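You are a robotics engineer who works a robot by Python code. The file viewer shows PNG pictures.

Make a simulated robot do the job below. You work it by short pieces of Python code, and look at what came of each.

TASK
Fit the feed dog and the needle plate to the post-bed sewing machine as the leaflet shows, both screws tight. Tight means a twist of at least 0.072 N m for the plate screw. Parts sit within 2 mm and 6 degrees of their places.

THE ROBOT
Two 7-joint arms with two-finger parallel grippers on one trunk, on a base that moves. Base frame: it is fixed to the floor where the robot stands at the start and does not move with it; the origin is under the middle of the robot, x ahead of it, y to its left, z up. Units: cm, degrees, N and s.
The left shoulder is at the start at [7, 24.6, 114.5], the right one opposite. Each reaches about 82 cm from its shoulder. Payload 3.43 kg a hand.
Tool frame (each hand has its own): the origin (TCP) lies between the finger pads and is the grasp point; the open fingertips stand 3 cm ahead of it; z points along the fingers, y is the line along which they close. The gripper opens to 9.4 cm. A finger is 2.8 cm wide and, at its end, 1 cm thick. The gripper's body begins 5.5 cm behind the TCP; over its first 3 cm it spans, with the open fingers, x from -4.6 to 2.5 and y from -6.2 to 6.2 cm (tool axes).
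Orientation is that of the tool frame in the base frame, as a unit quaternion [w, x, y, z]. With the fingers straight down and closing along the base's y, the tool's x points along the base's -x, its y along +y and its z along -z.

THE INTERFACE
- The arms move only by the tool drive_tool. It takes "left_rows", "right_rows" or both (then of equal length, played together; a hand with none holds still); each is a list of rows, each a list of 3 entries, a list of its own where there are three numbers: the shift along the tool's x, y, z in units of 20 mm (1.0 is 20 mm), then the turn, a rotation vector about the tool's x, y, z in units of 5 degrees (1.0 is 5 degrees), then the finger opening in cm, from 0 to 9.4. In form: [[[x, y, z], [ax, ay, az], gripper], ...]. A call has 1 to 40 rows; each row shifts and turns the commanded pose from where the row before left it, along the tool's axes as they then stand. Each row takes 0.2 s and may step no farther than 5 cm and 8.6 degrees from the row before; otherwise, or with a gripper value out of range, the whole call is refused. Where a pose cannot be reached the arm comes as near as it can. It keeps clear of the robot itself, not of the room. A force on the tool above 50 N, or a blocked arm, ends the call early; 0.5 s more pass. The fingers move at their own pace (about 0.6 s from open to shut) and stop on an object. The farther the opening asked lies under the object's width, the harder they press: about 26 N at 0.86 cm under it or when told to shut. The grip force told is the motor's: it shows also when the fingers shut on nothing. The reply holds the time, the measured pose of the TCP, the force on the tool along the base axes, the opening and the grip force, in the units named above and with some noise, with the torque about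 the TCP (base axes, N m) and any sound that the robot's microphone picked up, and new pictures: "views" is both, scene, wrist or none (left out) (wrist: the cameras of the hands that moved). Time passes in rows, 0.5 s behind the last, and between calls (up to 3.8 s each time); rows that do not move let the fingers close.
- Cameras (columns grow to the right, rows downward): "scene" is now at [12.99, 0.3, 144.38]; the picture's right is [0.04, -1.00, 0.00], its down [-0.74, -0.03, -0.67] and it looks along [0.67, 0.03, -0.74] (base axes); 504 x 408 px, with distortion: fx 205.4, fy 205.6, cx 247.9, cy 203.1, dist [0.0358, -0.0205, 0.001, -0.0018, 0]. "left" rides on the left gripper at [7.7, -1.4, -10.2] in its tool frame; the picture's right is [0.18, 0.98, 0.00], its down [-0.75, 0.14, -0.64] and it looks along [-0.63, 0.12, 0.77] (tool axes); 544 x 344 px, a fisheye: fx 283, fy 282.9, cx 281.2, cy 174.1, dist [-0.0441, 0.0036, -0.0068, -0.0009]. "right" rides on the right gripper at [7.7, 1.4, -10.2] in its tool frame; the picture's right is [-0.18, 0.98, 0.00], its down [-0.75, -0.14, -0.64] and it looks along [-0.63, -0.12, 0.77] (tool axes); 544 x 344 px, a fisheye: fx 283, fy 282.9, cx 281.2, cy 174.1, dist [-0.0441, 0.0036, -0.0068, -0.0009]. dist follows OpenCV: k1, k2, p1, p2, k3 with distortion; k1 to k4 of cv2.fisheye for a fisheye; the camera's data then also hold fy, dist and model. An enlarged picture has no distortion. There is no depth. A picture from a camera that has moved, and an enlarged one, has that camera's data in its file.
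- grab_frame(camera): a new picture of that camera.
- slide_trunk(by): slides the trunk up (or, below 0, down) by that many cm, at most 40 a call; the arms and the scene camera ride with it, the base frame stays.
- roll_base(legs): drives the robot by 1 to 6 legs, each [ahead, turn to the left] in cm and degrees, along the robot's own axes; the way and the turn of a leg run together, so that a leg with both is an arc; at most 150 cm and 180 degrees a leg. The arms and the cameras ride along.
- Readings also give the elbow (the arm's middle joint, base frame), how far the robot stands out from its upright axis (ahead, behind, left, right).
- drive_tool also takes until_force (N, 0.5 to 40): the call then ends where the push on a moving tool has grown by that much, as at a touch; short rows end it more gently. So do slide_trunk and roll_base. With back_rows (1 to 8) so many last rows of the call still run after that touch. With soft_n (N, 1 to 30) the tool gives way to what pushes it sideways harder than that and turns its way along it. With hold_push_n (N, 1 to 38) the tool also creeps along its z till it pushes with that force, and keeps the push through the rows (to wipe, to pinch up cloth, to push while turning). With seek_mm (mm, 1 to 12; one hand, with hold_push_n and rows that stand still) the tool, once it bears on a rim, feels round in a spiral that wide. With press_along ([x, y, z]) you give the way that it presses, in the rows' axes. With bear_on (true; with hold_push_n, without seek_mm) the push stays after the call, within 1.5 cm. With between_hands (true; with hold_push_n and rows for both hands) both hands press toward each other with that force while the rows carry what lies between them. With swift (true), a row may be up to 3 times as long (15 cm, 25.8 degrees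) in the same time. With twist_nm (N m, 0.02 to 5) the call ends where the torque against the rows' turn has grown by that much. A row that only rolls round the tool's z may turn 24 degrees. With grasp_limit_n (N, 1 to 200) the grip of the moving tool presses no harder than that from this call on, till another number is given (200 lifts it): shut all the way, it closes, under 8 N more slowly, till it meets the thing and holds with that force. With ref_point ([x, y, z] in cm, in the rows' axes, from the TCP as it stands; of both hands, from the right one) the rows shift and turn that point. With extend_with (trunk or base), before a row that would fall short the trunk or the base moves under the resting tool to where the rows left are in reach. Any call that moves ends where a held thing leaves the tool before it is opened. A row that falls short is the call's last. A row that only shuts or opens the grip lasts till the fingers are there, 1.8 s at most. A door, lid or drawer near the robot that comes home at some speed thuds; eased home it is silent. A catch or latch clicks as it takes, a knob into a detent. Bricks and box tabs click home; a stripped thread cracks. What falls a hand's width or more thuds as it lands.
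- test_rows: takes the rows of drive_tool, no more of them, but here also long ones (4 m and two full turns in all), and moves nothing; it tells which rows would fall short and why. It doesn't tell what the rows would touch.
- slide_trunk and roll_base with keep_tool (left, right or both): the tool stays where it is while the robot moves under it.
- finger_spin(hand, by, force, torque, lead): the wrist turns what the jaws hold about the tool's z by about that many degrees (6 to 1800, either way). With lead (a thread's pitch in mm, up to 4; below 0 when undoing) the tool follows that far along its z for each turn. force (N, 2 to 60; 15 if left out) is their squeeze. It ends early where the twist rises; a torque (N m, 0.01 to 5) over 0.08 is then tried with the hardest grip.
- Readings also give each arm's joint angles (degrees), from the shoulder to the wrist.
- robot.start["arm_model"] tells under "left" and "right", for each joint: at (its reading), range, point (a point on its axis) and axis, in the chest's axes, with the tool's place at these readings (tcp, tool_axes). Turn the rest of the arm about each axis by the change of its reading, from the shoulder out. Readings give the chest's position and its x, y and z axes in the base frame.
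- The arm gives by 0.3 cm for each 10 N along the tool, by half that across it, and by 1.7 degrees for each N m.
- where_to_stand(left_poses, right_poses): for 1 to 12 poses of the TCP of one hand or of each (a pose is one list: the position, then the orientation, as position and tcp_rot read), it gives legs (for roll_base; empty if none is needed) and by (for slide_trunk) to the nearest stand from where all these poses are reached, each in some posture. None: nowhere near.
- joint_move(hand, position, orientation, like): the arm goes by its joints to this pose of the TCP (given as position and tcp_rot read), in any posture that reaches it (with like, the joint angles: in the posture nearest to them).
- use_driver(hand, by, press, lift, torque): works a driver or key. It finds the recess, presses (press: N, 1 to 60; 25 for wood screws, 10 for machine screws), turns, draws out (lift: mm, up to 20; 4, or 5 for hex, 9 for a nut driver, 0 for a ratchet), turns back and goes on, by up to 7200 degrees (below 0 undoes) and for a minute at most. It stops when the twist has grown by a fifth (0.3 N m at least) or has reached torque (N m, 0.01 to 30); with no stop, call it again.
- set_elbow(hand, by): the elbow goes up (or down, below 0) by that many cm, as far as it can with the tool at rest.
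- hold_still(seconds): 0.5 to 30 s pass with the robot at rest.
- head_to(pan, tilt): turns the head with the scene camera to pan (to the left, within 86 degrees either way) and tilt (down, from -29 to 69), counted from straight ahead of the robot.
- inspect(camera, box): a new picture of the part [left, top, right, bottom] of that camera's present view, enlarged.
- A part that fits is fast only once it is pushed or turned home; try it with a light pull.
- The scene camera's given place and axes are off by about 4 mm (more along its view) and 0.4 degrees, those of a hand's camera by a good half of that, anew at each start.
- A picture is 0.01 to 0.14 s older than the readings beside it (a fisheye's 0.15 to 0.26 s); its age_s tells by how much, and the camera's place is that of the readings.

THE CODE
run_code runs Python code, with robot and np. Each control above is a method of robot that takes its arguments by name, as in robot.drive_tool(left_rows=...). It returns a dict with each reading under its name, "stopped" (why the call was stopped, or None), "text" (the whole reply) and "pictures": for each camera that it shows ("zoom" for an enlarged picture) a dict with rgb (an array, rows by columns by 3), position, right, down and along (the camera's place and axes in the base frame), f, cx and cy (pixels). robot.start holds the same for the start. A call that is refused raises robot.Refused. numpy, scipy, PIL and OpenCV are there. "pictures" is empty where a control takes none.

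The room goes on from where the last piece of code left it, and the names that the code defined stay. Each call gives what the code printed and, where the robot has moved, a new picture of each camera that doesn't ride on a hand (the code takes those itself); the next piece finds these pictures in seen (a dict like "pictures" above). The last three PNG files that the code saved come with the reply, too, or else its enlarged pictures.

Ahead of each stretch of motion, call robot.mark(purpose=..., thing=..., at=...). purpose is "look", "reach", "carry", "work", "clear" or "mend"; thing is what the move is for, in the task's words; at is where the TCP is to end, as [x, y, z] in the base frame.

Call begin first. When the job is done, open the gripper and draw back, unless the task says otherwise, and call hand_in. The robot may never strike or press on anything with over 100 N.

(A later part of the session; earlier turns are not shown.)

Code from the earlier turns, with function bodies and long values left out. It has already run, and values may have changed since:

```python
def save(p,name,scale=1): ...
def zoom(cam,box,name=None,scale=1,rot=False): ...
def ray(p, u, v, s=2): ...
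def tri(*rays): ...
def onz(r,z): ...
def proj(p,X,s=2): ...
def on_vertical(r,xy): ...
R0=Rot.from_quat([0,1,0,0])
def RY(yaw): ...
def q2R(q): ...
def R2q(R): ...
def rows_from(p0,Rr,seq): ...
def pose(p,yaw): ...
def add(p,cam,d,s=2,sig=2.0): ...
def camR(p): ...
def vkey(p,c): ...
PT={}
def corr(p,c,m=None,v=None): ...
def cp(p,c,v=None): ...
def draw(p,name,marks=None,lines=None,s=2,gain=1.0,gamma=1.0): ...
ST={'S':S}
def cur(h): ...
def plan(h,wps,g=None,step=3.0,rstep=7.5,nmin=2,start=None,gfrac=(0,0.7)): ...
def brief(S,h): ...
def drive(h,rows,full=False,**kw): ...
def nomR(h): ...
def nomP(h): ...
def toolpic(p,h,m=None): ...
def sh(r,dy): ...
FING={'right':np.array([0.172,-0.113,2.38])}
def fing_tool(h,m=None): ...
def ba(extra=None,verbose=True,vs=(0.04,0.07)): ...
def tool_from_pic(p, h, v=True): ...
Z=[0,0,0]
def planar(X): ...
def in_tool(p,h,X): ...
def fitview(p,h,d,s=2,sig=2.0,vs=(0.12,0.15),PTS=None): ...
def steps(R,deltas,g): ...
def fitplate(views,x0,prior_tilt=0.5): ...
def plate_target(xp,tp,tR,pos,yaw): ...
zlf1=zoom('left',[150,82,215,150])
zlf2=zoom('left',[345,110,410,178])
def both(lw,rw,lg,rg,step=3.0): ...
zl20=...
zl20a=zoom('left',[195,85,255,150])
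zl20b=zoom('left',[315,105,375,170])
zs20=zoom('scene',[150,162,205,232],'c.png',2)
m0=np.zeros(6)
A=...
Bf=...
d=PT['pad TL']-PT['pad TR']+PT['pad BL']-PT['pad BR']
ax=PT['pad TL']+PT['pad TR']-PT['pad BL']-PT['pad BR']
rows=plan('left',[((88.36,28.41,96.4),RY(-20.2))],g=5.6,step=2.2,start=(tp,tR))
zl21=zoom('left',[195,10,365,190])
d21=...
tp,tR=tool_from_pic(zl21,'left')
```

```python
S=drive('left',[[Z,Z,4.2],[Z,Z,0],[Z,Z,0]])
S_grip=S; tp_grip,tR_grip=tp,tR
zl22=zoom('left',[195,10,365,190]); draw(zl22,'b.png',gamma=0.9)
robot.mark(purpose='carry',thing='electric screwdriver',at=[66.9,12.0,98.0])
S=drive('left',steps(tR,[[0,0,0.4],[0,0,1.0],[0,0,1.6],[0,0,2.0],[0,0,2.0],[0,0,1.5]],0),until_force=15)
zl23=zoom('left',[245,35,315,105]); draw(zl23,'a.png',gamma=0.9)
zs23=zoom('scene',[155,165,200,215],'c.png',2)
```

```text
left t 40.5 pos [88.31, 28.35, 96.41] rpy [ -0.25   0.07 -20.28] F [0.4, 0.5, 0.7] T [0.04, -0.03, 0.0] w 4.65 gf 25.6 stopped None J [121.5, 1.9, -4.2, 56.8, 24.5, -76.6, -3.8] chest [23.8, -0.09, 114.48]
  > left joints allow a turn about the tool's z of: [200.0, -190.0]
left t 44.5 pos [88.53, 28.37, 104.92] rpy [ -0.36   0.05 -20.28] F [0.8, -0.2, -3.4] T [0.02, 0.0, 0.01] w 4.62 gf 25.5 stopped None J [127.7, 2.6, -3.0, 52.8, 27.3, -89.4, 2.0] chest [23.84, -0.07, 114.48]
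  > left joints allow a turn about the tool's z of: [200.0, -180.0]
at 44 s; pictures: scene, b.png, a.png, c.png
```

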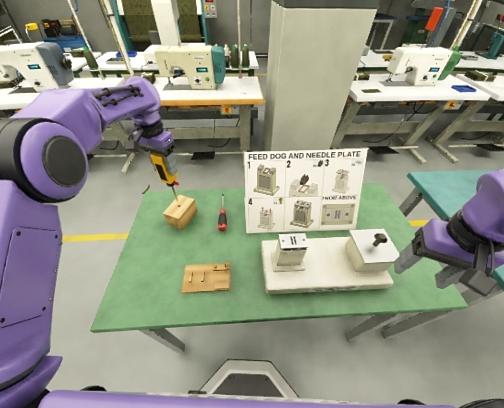

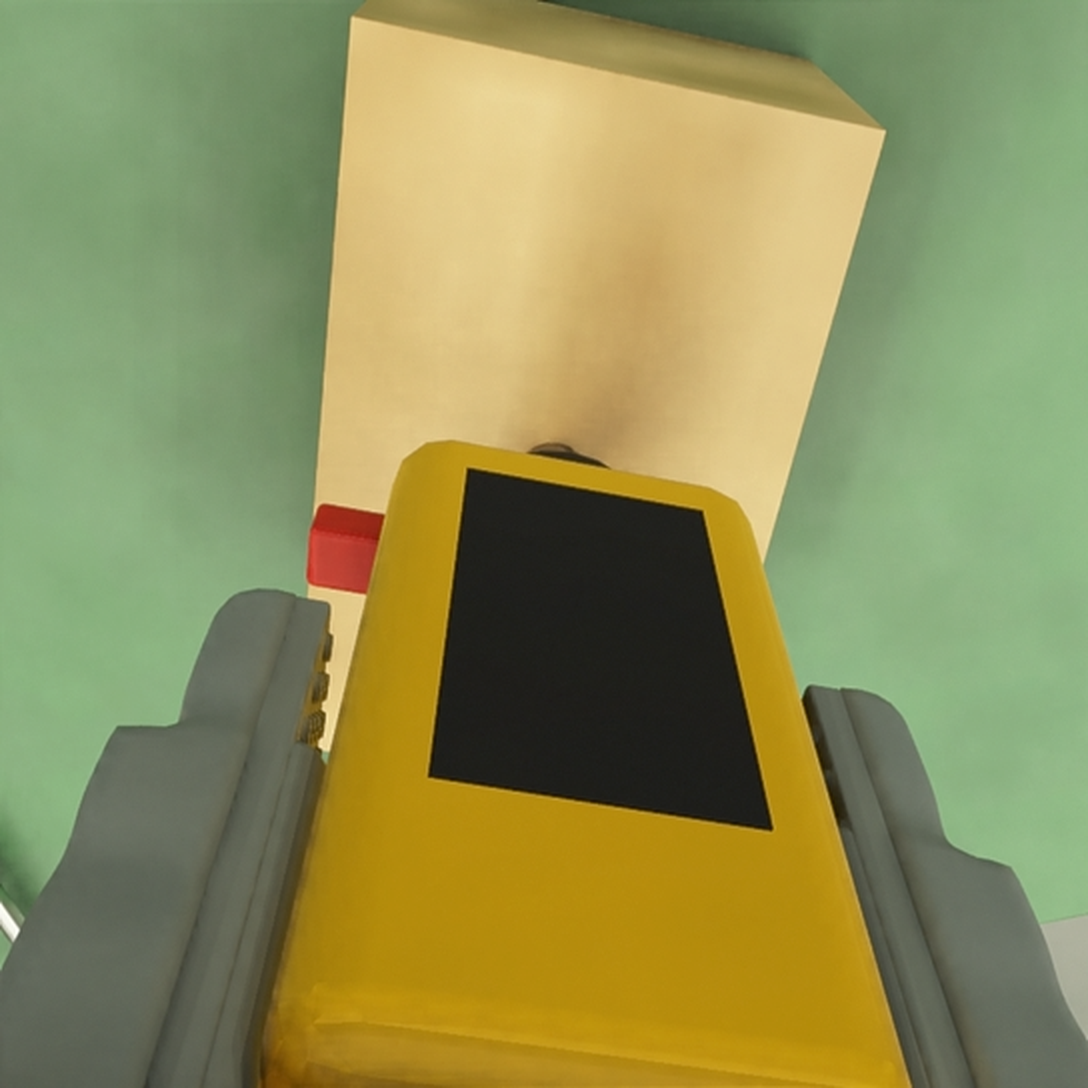

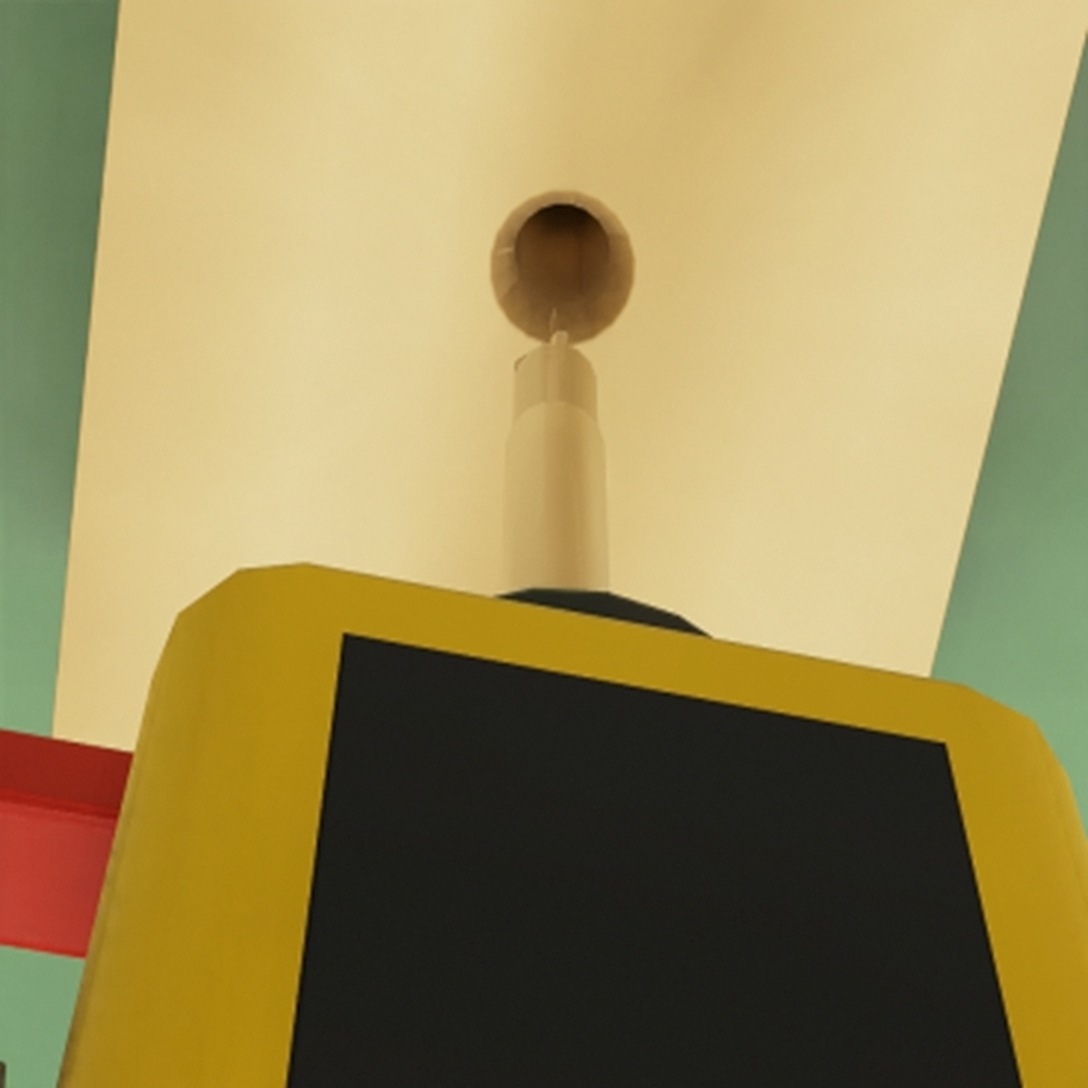

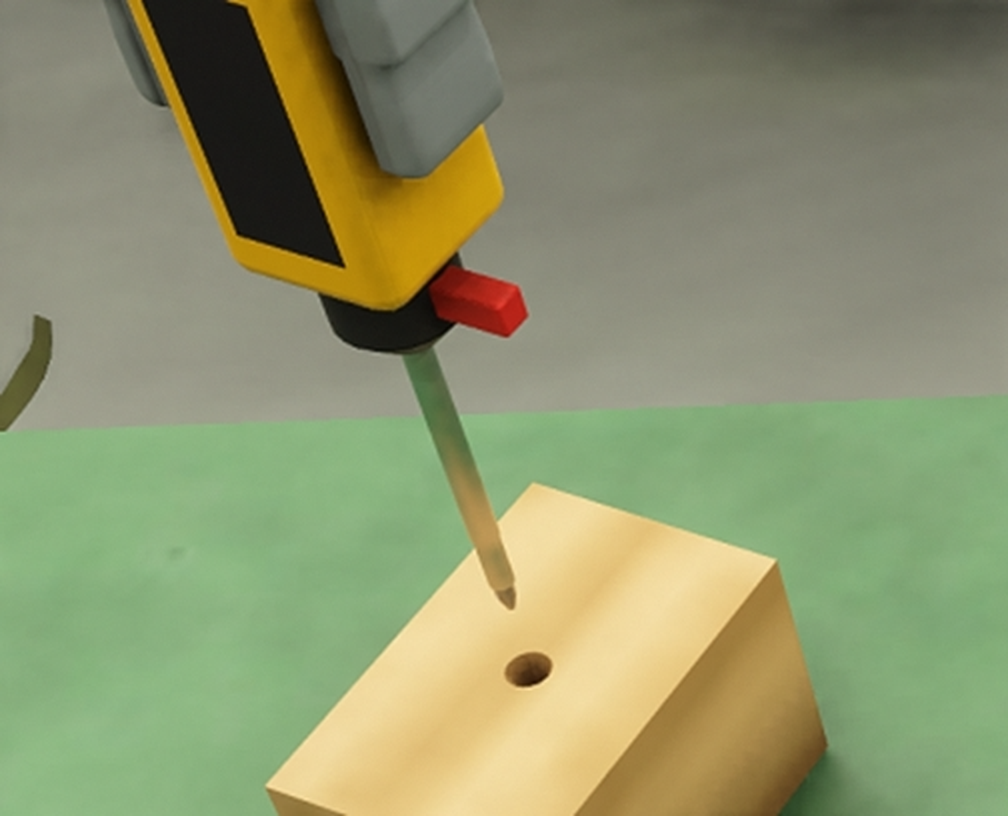

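```python
zl23b=zoom('left',[195,0,365,170]); draw(zl23b,'a.png',gamma=0.9)
fitview(zs23,'scene',{'blk hole':(528,669),'blk top nearL':(266,787),'blk top farR':(777,560),'blk bot farR':(828,746)})
tp,tR=fitview(zl23,'left',{'blk hole':(562,267)})
tip,res=tri(ray(cp(zl23,'left'),560,335),ray(cp(zs23,'scene'),513,608)); print(tip,res,'tool',tR.inv().apply(tip-tp),tp)
```

```text
view [-0.014 -0.002 -0.002 -0.035 -0.017  0.017] res px [ 0.1  0.3  0.2 -0.9 -1.1 -0.8  0.7  1.5]
view [ 0.111 -0.109 -0.053  0.102  0.085  0.04 ] res px [ 0.2 -0.2]
[88.375 28.463 87.06 ] [0.092, 0.092] tool [ 0.01   0.049 17.708] [ 88.423  28.443 104.769]
at 44 s; pictures: a.png
```

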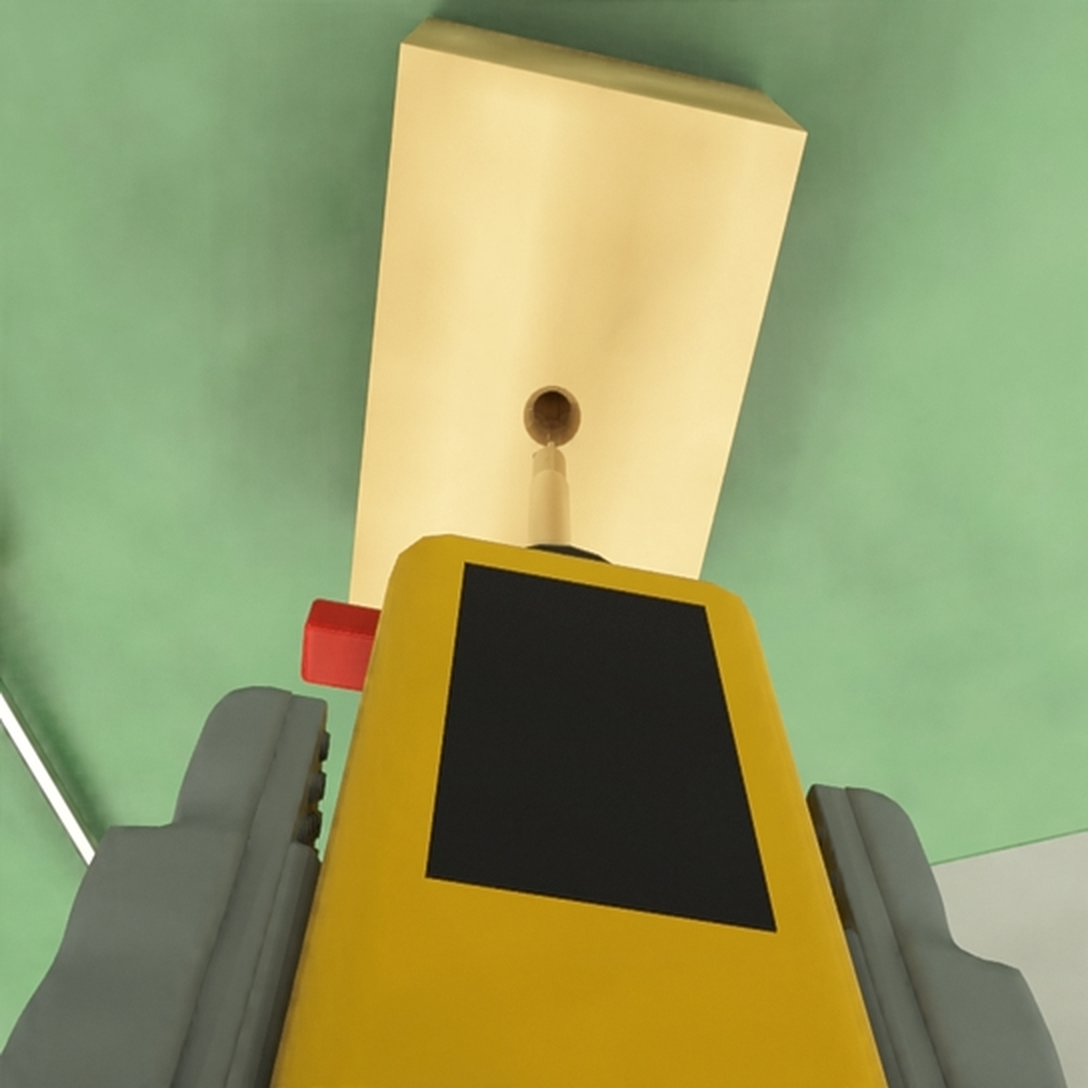

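```python
add(zl23b,'left',{'blk hole':(552,415),'blk top nearR':(400,43),'blk top nearL':(807,132)})
tp,tR=fitview(zl23b,'left',{'blk hole':(552,415),'blk top nearR':(400,43),'blk top nearL':(807,132)})
tip,res=tri(ray(cp(zl23,'left'),560,335),ray(cp(zs23,'scene'),513,608)); print(tip,res,'tool',tR.inv().apply(tip-tp),tp)
TIP=onz(ray(toolpic(zl23,'left'),560,337),17.7); print(TIP)
tp_out,tR_out=tp,tR
Rd=RY(-20.2)
sc=PT['screwL']
tgt=sc+[0,0,1.1]-Rd.apply(TIP)
rows=plan('left',[((81,23,105.3),Rd),((69.5,14,102.5),Rd),(tgt,Rd)],step=3.0,start=(tp,tR))
t=robot.test_rows(left_rows=rows)['text']; print(len(rows),t,tgt)
if t.startswith('every'):
    robot.mark(purpose='reach',thing='first plate screw',at=[float(x) for x in np.round(tgt,1)])
    S=drive('left',rows)
    zl24=zoom('left',[240,25,310,85]); draw(zl24,'a.png',gamma=0.9)
    zs24=zoom('scene',[200,248,238,286],'c.png',2)
```

```text
view [ 0.116 -0.111 -0.006  0.081  0.065  0.07 ] res px [ 0.1 -0.6  1.1 -0.3 -0.7  0.3]
[88.404 28.467 87.037] [0.082, 0.082] tool [ 0.022  0.053 17.697] [ 88.456  28.439 104.734]
[ 0.082  0.095 17.7  ]
12 every row is in reach [66.954 11.874 99.241]
left t 47.4 pos [66.7, 11.88, 99.37] rpy [ -0.21  -0.15 -20.28] F [0.1, -0.2, -3.8] T [0.04, 0.0, -0.01] w 4.62 gf 25.7 stopped None J [161.5, -9.1, 17.0, 115.9, 17.8, -50.9, 8.9] chest [23.85, 0.08, 114.34]
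  > left joints allow a turn about the tool's z of: [290.0, -40.0]
at 47 s; pictures: scene, a.png, c.png
```

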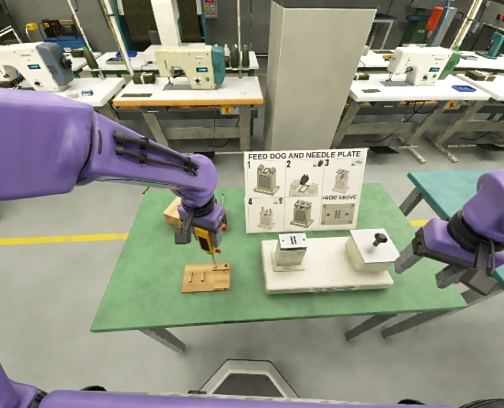

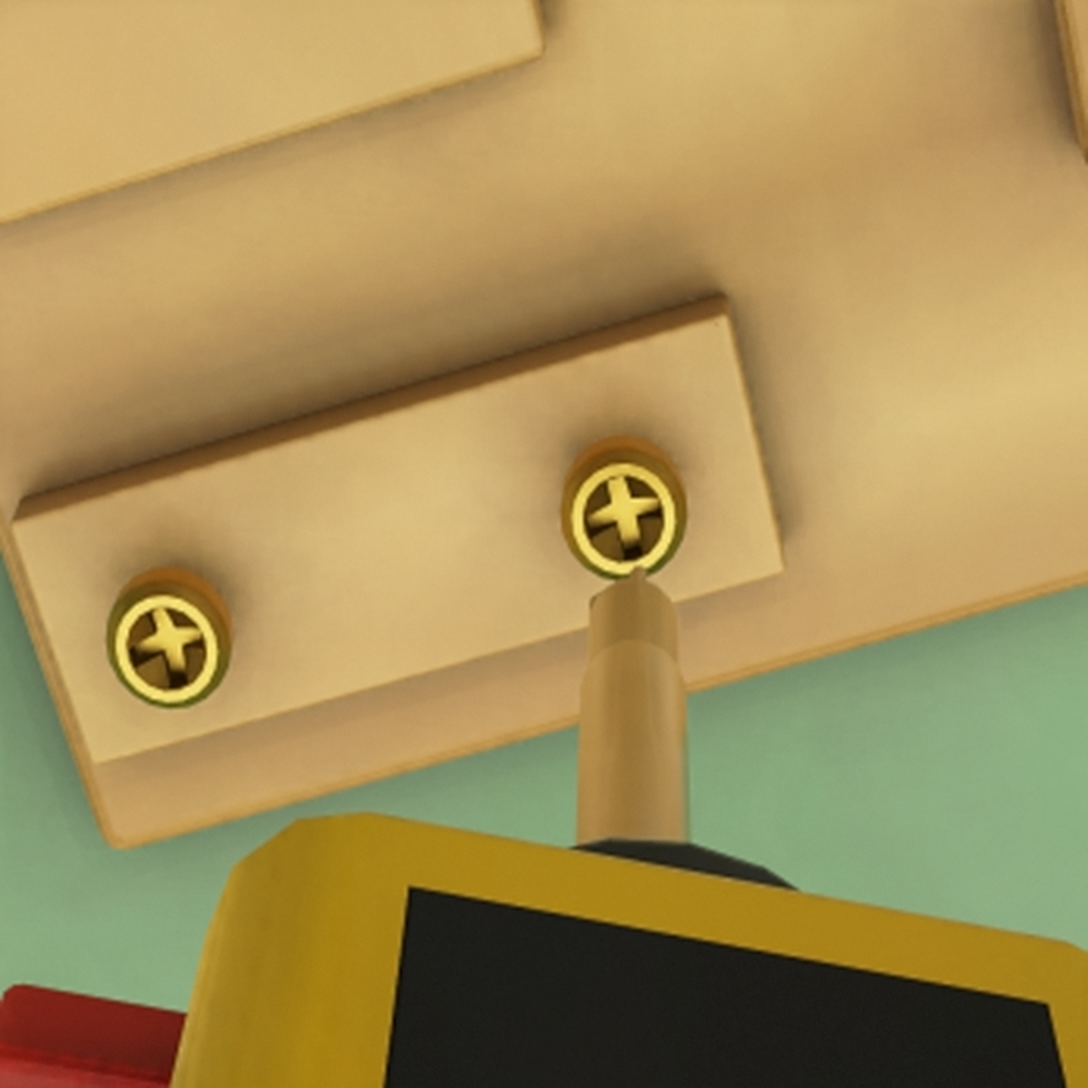

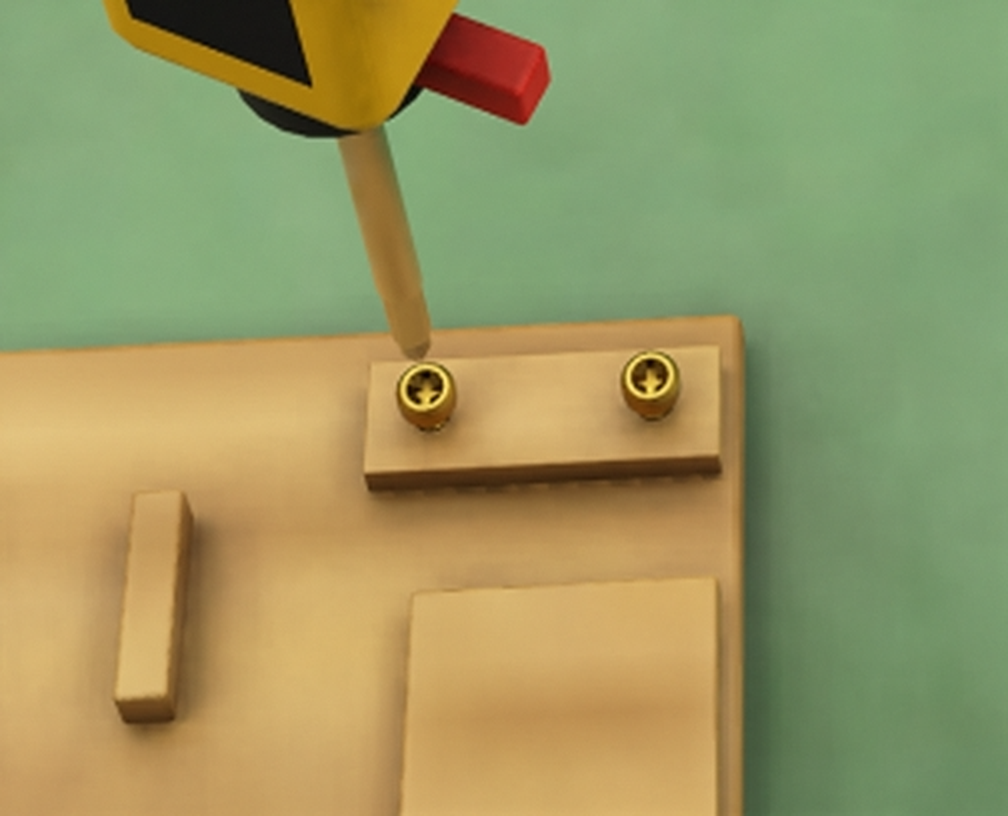

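```python
tp,tR=fitview(zl24,'left',{'screwL':(624,519),'screwR':(167,649),'sblk nearR':(13,522),'dogblock farL':(543,53)})
fitview(zs24,'scene',{'screwL':(426,387),'screwR':(650,376),'sblk nearR':(721,456),'dogblock farL':(413,594),'dogblock farR':(718,578)})
tip,res=tri(ray(cp(zl24,'left'),637,571),ray(cp(zs24,'scene'),420,360)); print(tip,res,'tool',tR.inv().apply(tip-tp),tp,(tR*R0.inv()).as_euler('xyz',degrees=True))
TIP2=onz(ray(toolpic(zl24,'left'),637,571),17.7); print(TIP2, tp+tR.apply(TIP2)-sc, tip-sc)
```

```text
view [ 0.115  0.225 -0.173 -0.083  0.11  -0.116] res px [ 2.2  1.9  2.7  1.6 -2.6 -0.1 -2.  -2.8]
view [-0.005 -0.003  0.017  0.016 -0.016 -0.018] res px [-0.2  0.6  1.   0.2 -1.4 -0.1  0.4  0.1  0.1 -0.8]
[67.097 12.04  80.984] [0.006, 0.006] tool [-0.143  0.122 18.604] [66.837 12.037 99.587] [ -0.092  -0.31  -20.215]
[ 0.092  0.072 17.7  ] [-0.055  0.085  1.446] [0.188 0.048 0.543]
at 47 s; pictures: none, as the robot has not moved
```

```python
# pad corners in the tool frame after the grip
tpg,tRg=tool_from_pic(zl21,'left')
PADT={}
for k,uv in {'pad TL':(773,831),'pad TR':(428,776),'pad BL':(703,511),'pad BR':(468,469)}.items():
    zz=tRg.inv().apply(PT[k]-tpg)[2]; PADT[k]=onz(ray(toolpic(zl22,'left'),*uv),zz); print(k,PADT[k])
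for z,d in ((zl23,{'pad BR':(344,632),'pad BL':(946,744)}),(zl24,{'pad BR':(409,886),'pad BL':(1048,1004)})):
    for k,uv in d.items(): print(k,onz(ray(toolpic(z,'left'),*uv),PADT[k][2]))
for (zl,zs,d) in ((zl23b,zs23,{'pad BR':(345,268),'pad BL':(237,234),'pad TR':(247,7)}),(zl24,zs24,{'pad BR':(311,86),'pad BL':(128,14)})):
    tp,tR=tool_from_pic(zl,'left')
    for k,uv in d.items(): print(k,proj(cp(zs,'scene'),tp+tR.apply(PADT[k])),uv)
    print('tip',proj(cp(zs,'scene'),tp+tR.apply([0,0.08,17.7])))
zl24b=zoom('left',[268,45,292,69]); draw(zl24b,'a.png',gamma=1.2)
zs24b=zoom('scene',[210,258,222,270]); draw(zs24b,'b.png',gamma=1.2)
zl24c=zoom('left',[170,0,400,170]); draw(zl24c,'c.png')
```

```text
pad TL [ 2.107  1.313 -1.155]
pad TR [ 2.107 -1.28  -1.156]
pad BL [2.088 1.348 5.284]
pad BR [ 2.078 -1.243  5.258]
pad BR [ 2.099 -1.259  5.258]
pad BL [2.091 1.341 5.284]
pad BR [ 2.101 -1.266  5.258]
pad BL [2.096 1.331 5.284]
pad BR [346.58  274.616] (345, 268)
pad BL [239.55  242.943] (237, 234)
pad TR [247.491  14.609] (247, 7)
tip [509.565 609.186]
pad BR [304.273  75.959] (311, 86)
pad BL [124.047   7.419] (128, 14)
tip [411.007 341.951]
at 47 s; pictures: a.png, b.png, c.png
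```

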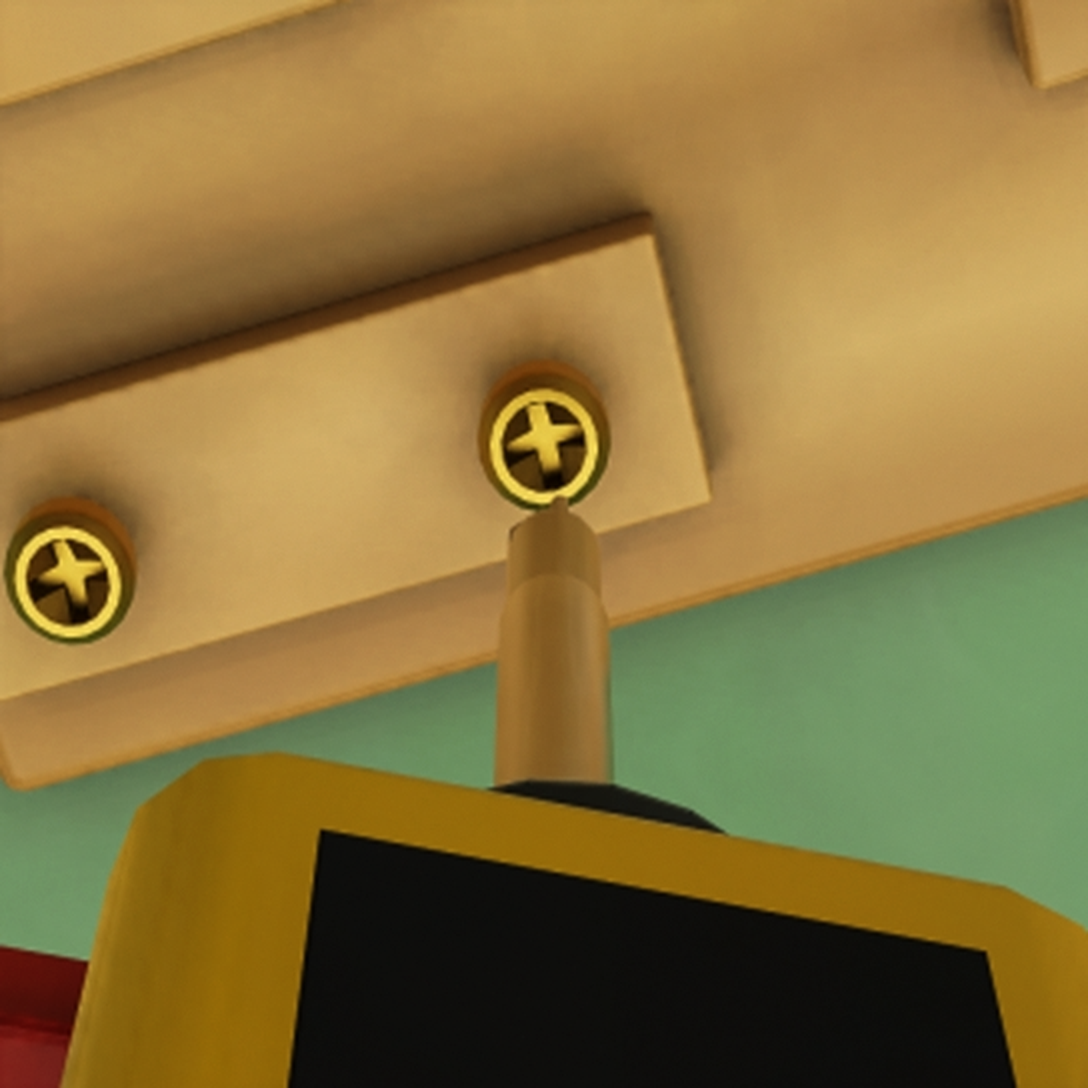

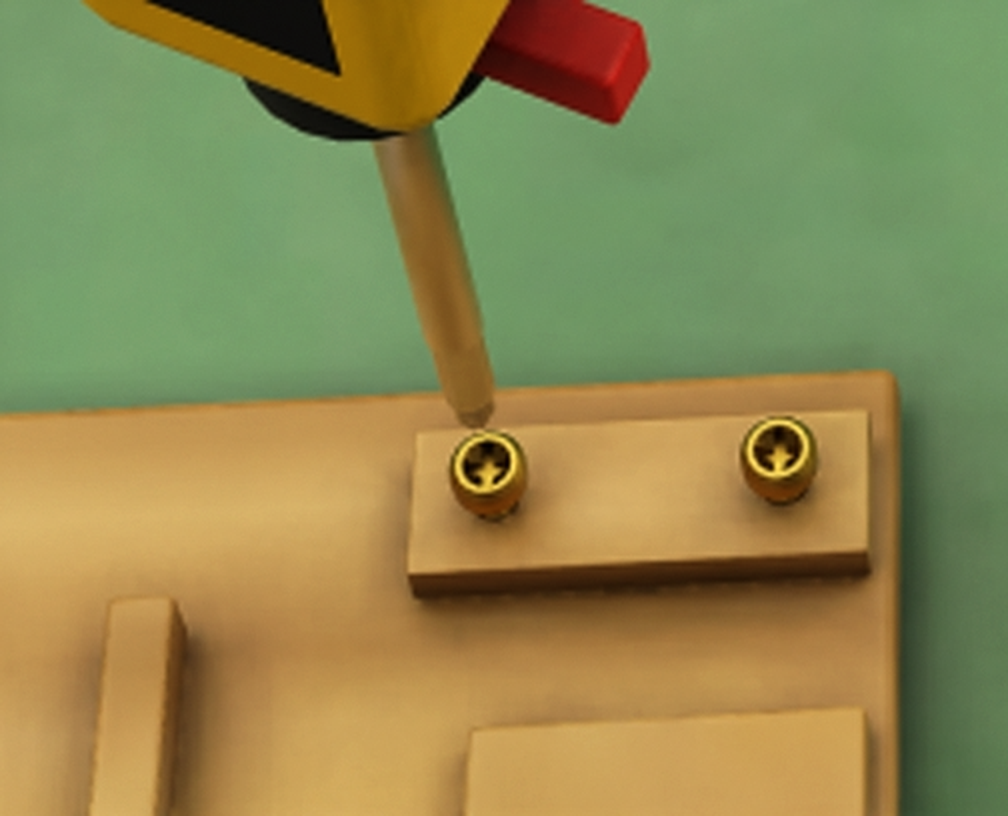

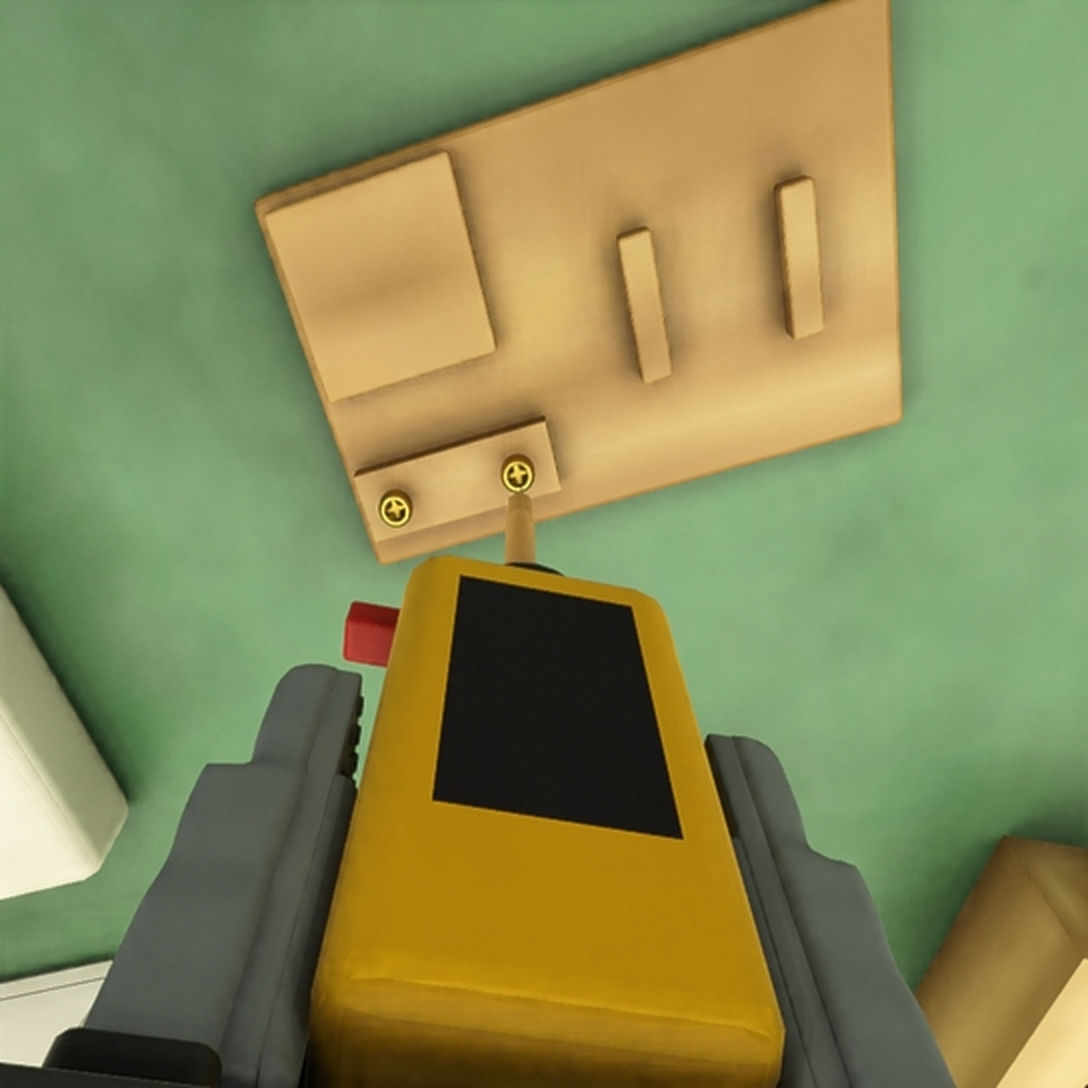

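```python
tp,tR=tool_from_pic(zl24,'left')
S=drive('left',steps(tR,[[-0.05,-0.03,-0.25],[-0.04,-0.02,-0.2]],0))
zl25=zoom('left',[240,25,310,85]); draw(zl25,'a.png',gamma=1.1)
zs25=zoom('scene',[200,248,238,286],'c.png',2)
```

```text
left t 48.1 pos [66.8, 11.75, 98.82] rpy [ -0.21  -0.15 -20.28] F [-0.5, 0.1, -3.8] T [0.02, -0.01, -0.02] w 4.62 gf 25.6 stopped None J [161.1, -9.4, 17.2, 116.2, 17.7, -50.0, 8.8] chest [23.85, 0.08, 114.34]
  > left joints allow a turn about the tool's z of: [290.0, -40.0]
at 48 s; pictures: scene, a.png, c.png
```

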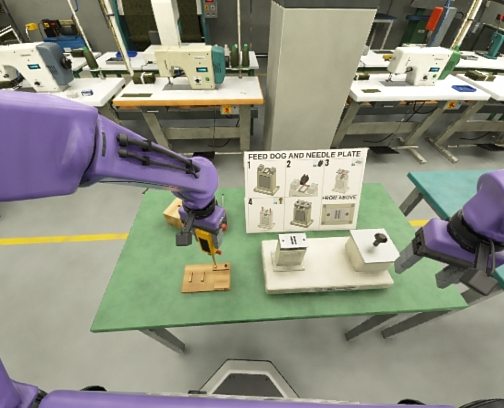

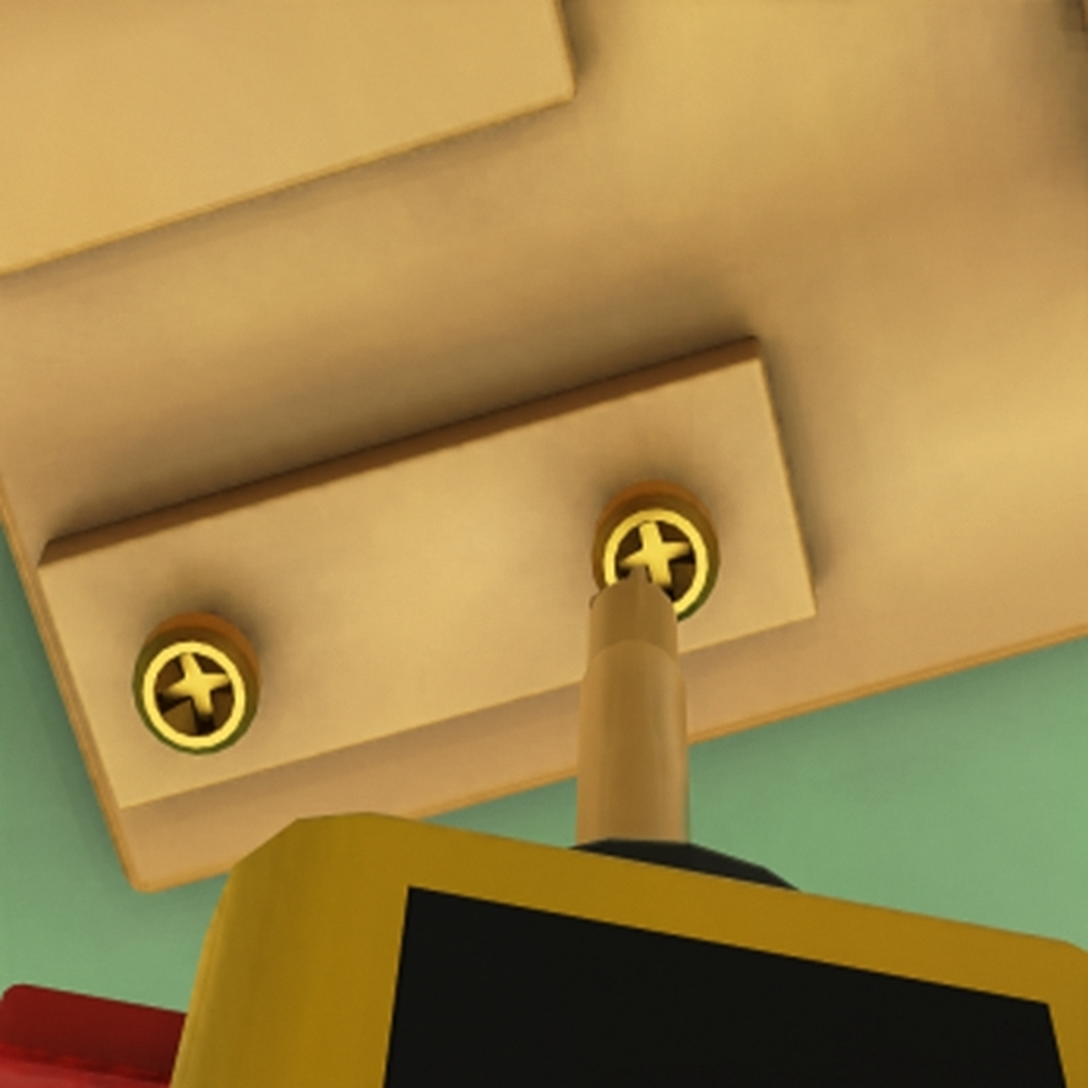

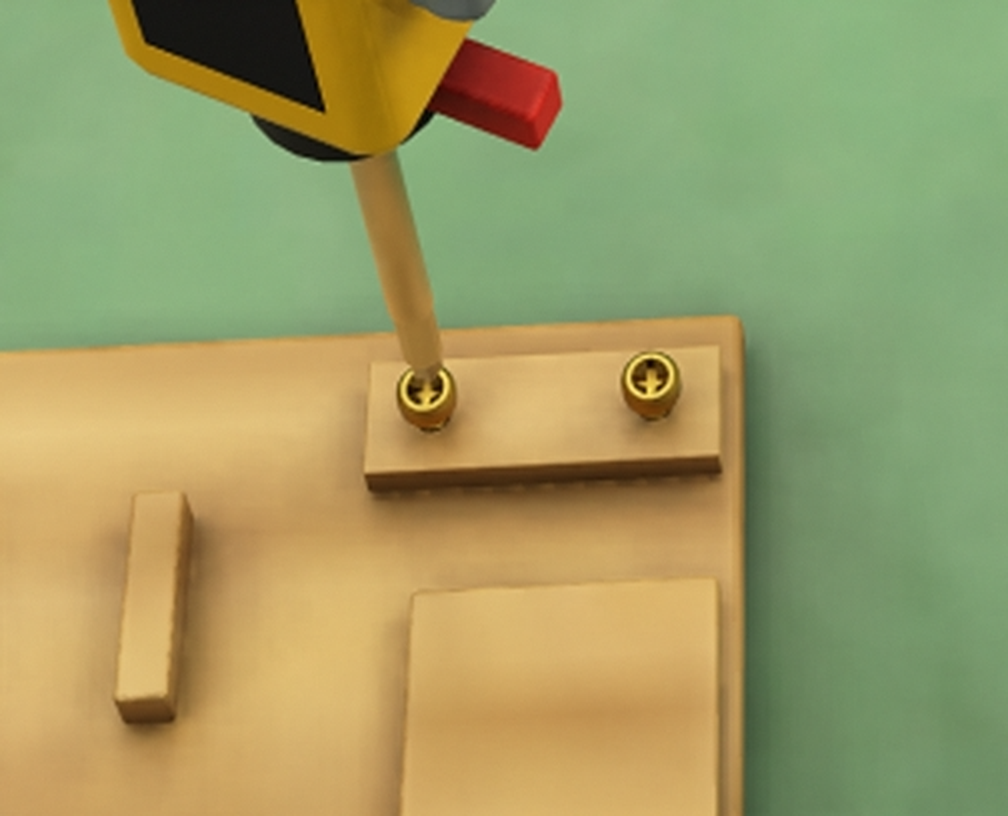

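```python
robot.mark(purpose='work',thing='first plate screw',at=[66.8,11.9,99.6])
S=robot.use_driver(hand='left',by=360,press=5,lift=16); ST['S']=S
print(S['text']); brief(S,'left')
zl26=zoom('left',[240,25,310,85]); draw(zl26,'a.png',gamma=1.1)
zs26=zoom('scene',[200,248,238,286],'c.png',2)
```

```text
t: 110.9
left_position: [66.79, 12.05, 101.56]
left_tcp_rot: [0.002, 0.176, 0.984, -0.009]
left_contact_force: [-0.1, 0.9, -2.2]
left_mean force: [0.23, 0.01, -3.13]
left_ft_torque: [0.01, 0.02, 0.0]
left_width: 4.62
left_grip_force: 25.2
left_joint angles: [163.9, -6.2, 17.6, 115.5, 16.9, -54.8, 11.2]
left_elbow: [41.5, 20.75, 141.33]
right_position: [55.81, -32.82, 107.11]
right_tcp_rot: [-0.002, 0.184, 0.983, 0.0]
right_contact_force: [-0.2, -0.1, 0.0]
right_mean force: [-0.15, -0.01, 0.1]
right_ft_torque: [0.0, 0.0, 0.01]
right_width: 6.25
right_grip_force: 0.0
right_joint angles: [150.5, 94.2, 55.1, 136.9, 51.2, 142.3, -167.4]
right_elbow: [32.28, -53.86, 114.14]
trunk travel left (down, up): [-72.3, 11.7]
robot x, y, heading: [23.68, -0.22, -0.0]
stands out: [48.7, 27.2, 30.9, 60.6]
chest position: [23.85, 0.09, 114.33]
chest axes: [[1.0, -0.0005, -0.0004], [0.0005, 1.0, 0.0001], [0.0004, -0.0001, 1.0]]
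head pan, tilt: [2.2, 47.7]
turned: 0.0
stopped: nothing hangs on the bit
left t 110.9 pos [66.79, 12.05, 101.56] rpy [ -0.98  -0.41 -20.28] F [-0.1, 0.9, -2.2] T [0.01, 0.02, 0.0] w 4.62 gf 25.2 stopped nothing hangs on the bit J [163.9, -6.2, 17.6, 115.5, 16.9, -54.8, 11.2] chest [23.85, 0.09, 114.33]
at 111 s; pictures: scene, a.png, c.png
```

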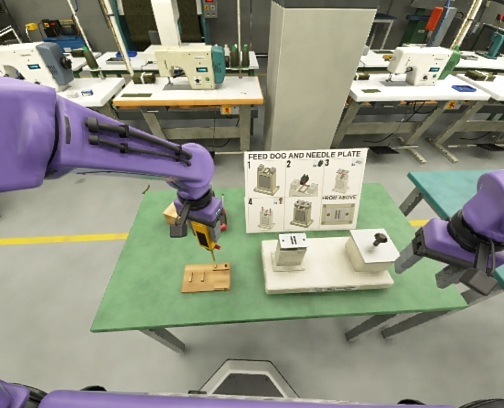

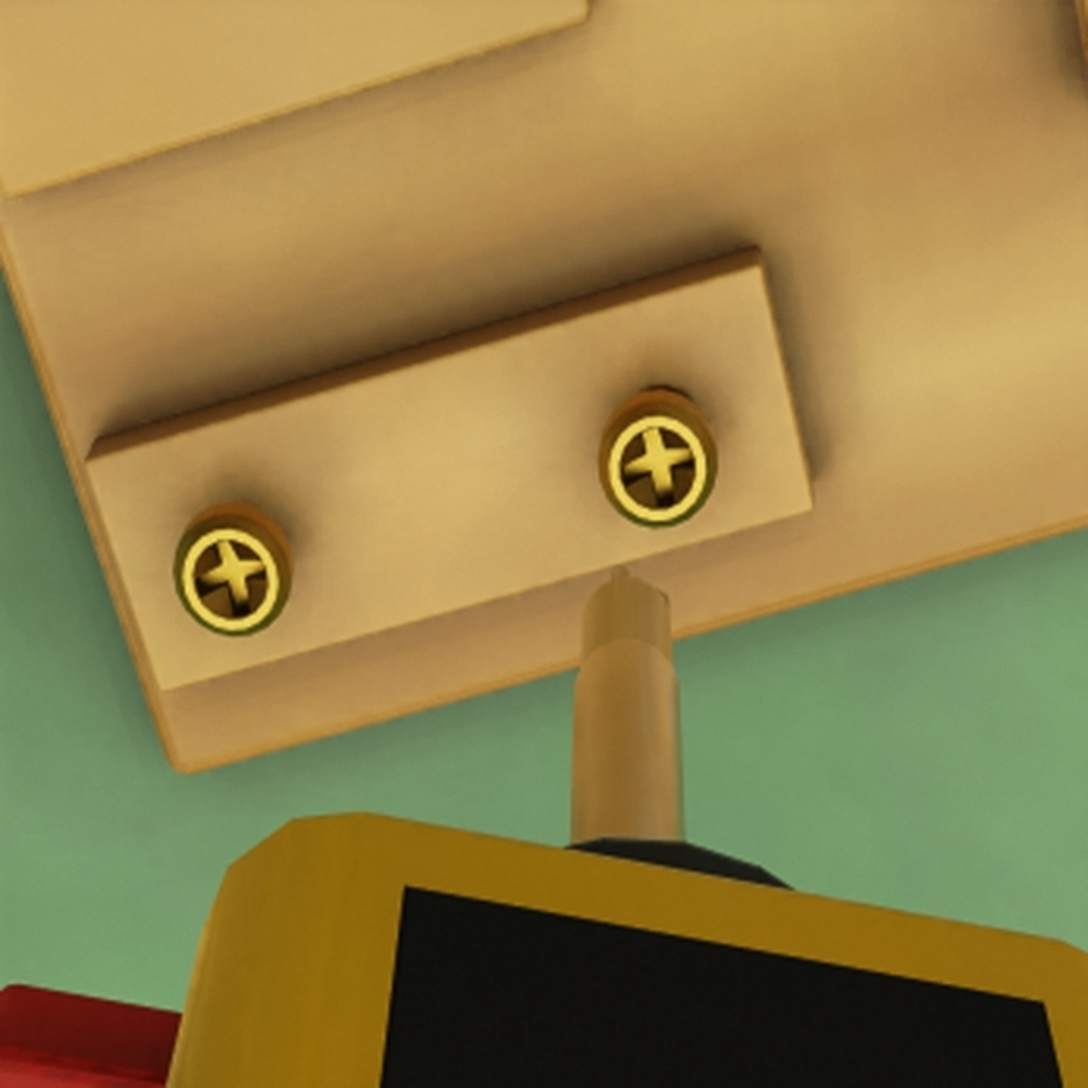

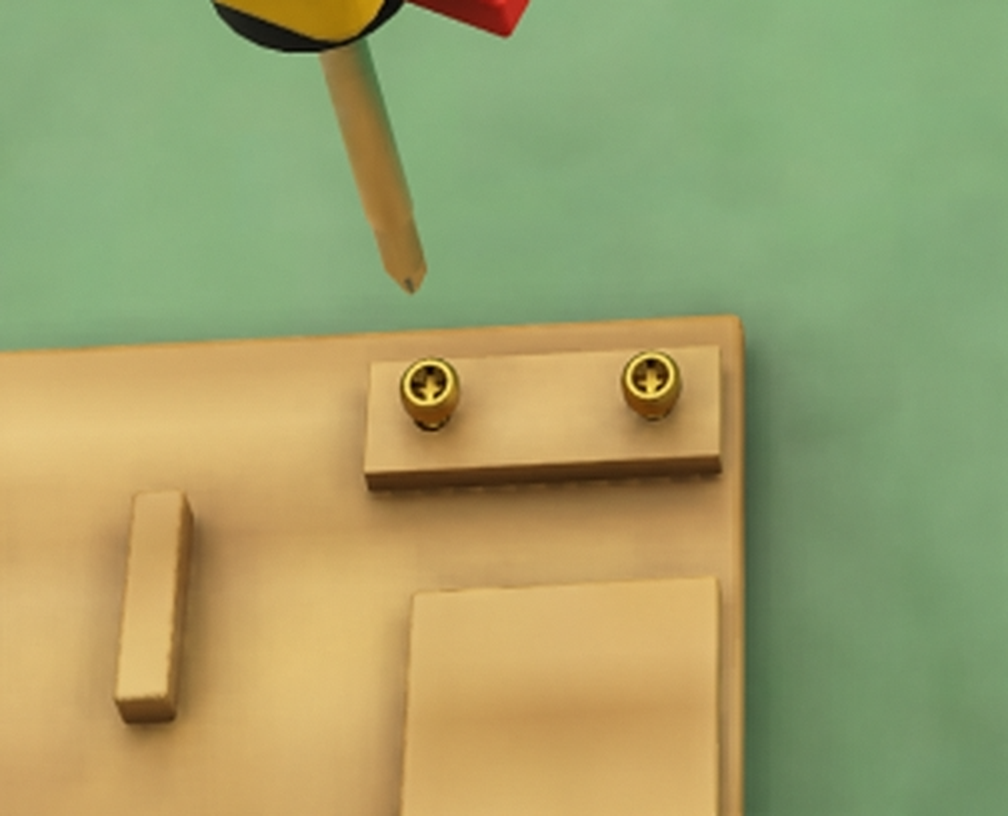

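```python
def rel(zl,zs,tipl,refl,tips,refs,ref,hs):
    # offset of the tip from a reference point, for assumed heights h, in each camera
    out=[]
    for h in hs:
        o=[]
        for z,c,t,r in ((zl,'left',tipl,refl),(zs,'scene',tips,refs)):
            if z is None: continue
            q=cp(z,c); o.append((onz(ray(q,*t),ref[2]+h)-onz(ray(q,*r),ref[2]))[:2])
        print('h',h,*o)
print('24'); rel(zl24,zs24,(633,580),(624,519),(419,354),(426,387),sc,(0.6,0.8,1.0,1.2))
print('25'); rel(zl25,zs25,(633,580),(656,561),(429,377),(426,389),sc,(0.2,0.4,0.6))
print('26'); rel(zl26,zs26,(627.5,578),(658,467),(411,288),(430,382),sc,(2.8,3.0,3.2,3.4))
for z in (zl23,zl24,zl25,zl26): print(tool_from_pic(z,'left',v=False)[0],(tool_from_pic(z,'left',v=False)[1]*R0.inv()).as_euler('xyz',degrees=True))
for L in (17.7,17.9,18.1): print(onz(ray(toolpic(zl26,'left'),627.5,578),L))
zl26b=zoom('left',[268,45,292,69]); draw(zl26b,'a.png',gamma=1.2)
zs26b=zoom('scene',[210,256,222,268]); draw(zs26b,'b.png',gamma=1.2,s=3)
```

```text
24
h 0.6 [0.246 0.022] [0.241 0.072]
h 0.8 [0.191 0.032] [0.146 0.035]
h 1.0 [0.136 0.041] [ 0.051 -0.002]
h 1.2 [0.081 0.05 ] [-0.044 -0.039]
25
h 0.2 [ 0.041 -0.169] [ 0.1   -0.054]
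h 0.4 [-0.013 -0.159] [ 0.006 -0.09 ]
h 0.6 [-0.067 -0.15 ] [-0.087 -0.127]
26
h 2.8 [-0.027 -0.184] [ 0.14  -0.019]
h 3.0 [-0.081 -0.171] [ 0.042 -0.056]
h 3.2 [-0.135 -0.159] [-0.056 -0.094]
h 3.4 [-0.19  -0.146] [-0.154 -0.132]
[ 88.536  28.292 104.812] [ -0.223   0.019 -20.138]
[66.739 11.913 99.298] [ -0.116  -0.231 -20.375]
[66.66  11.776 98.867] [ -0.202  -0.09  -20.381]
[ 66.799  12.125 101.543] [ -0.916  -0.402 -20.318]
[ 0.037  0.017 17.7  ]
[-0.017  0.027 17.9  ]
[-0.071  0.038 18.1  ]
at 111 s; pictures: a.png, b.png
```

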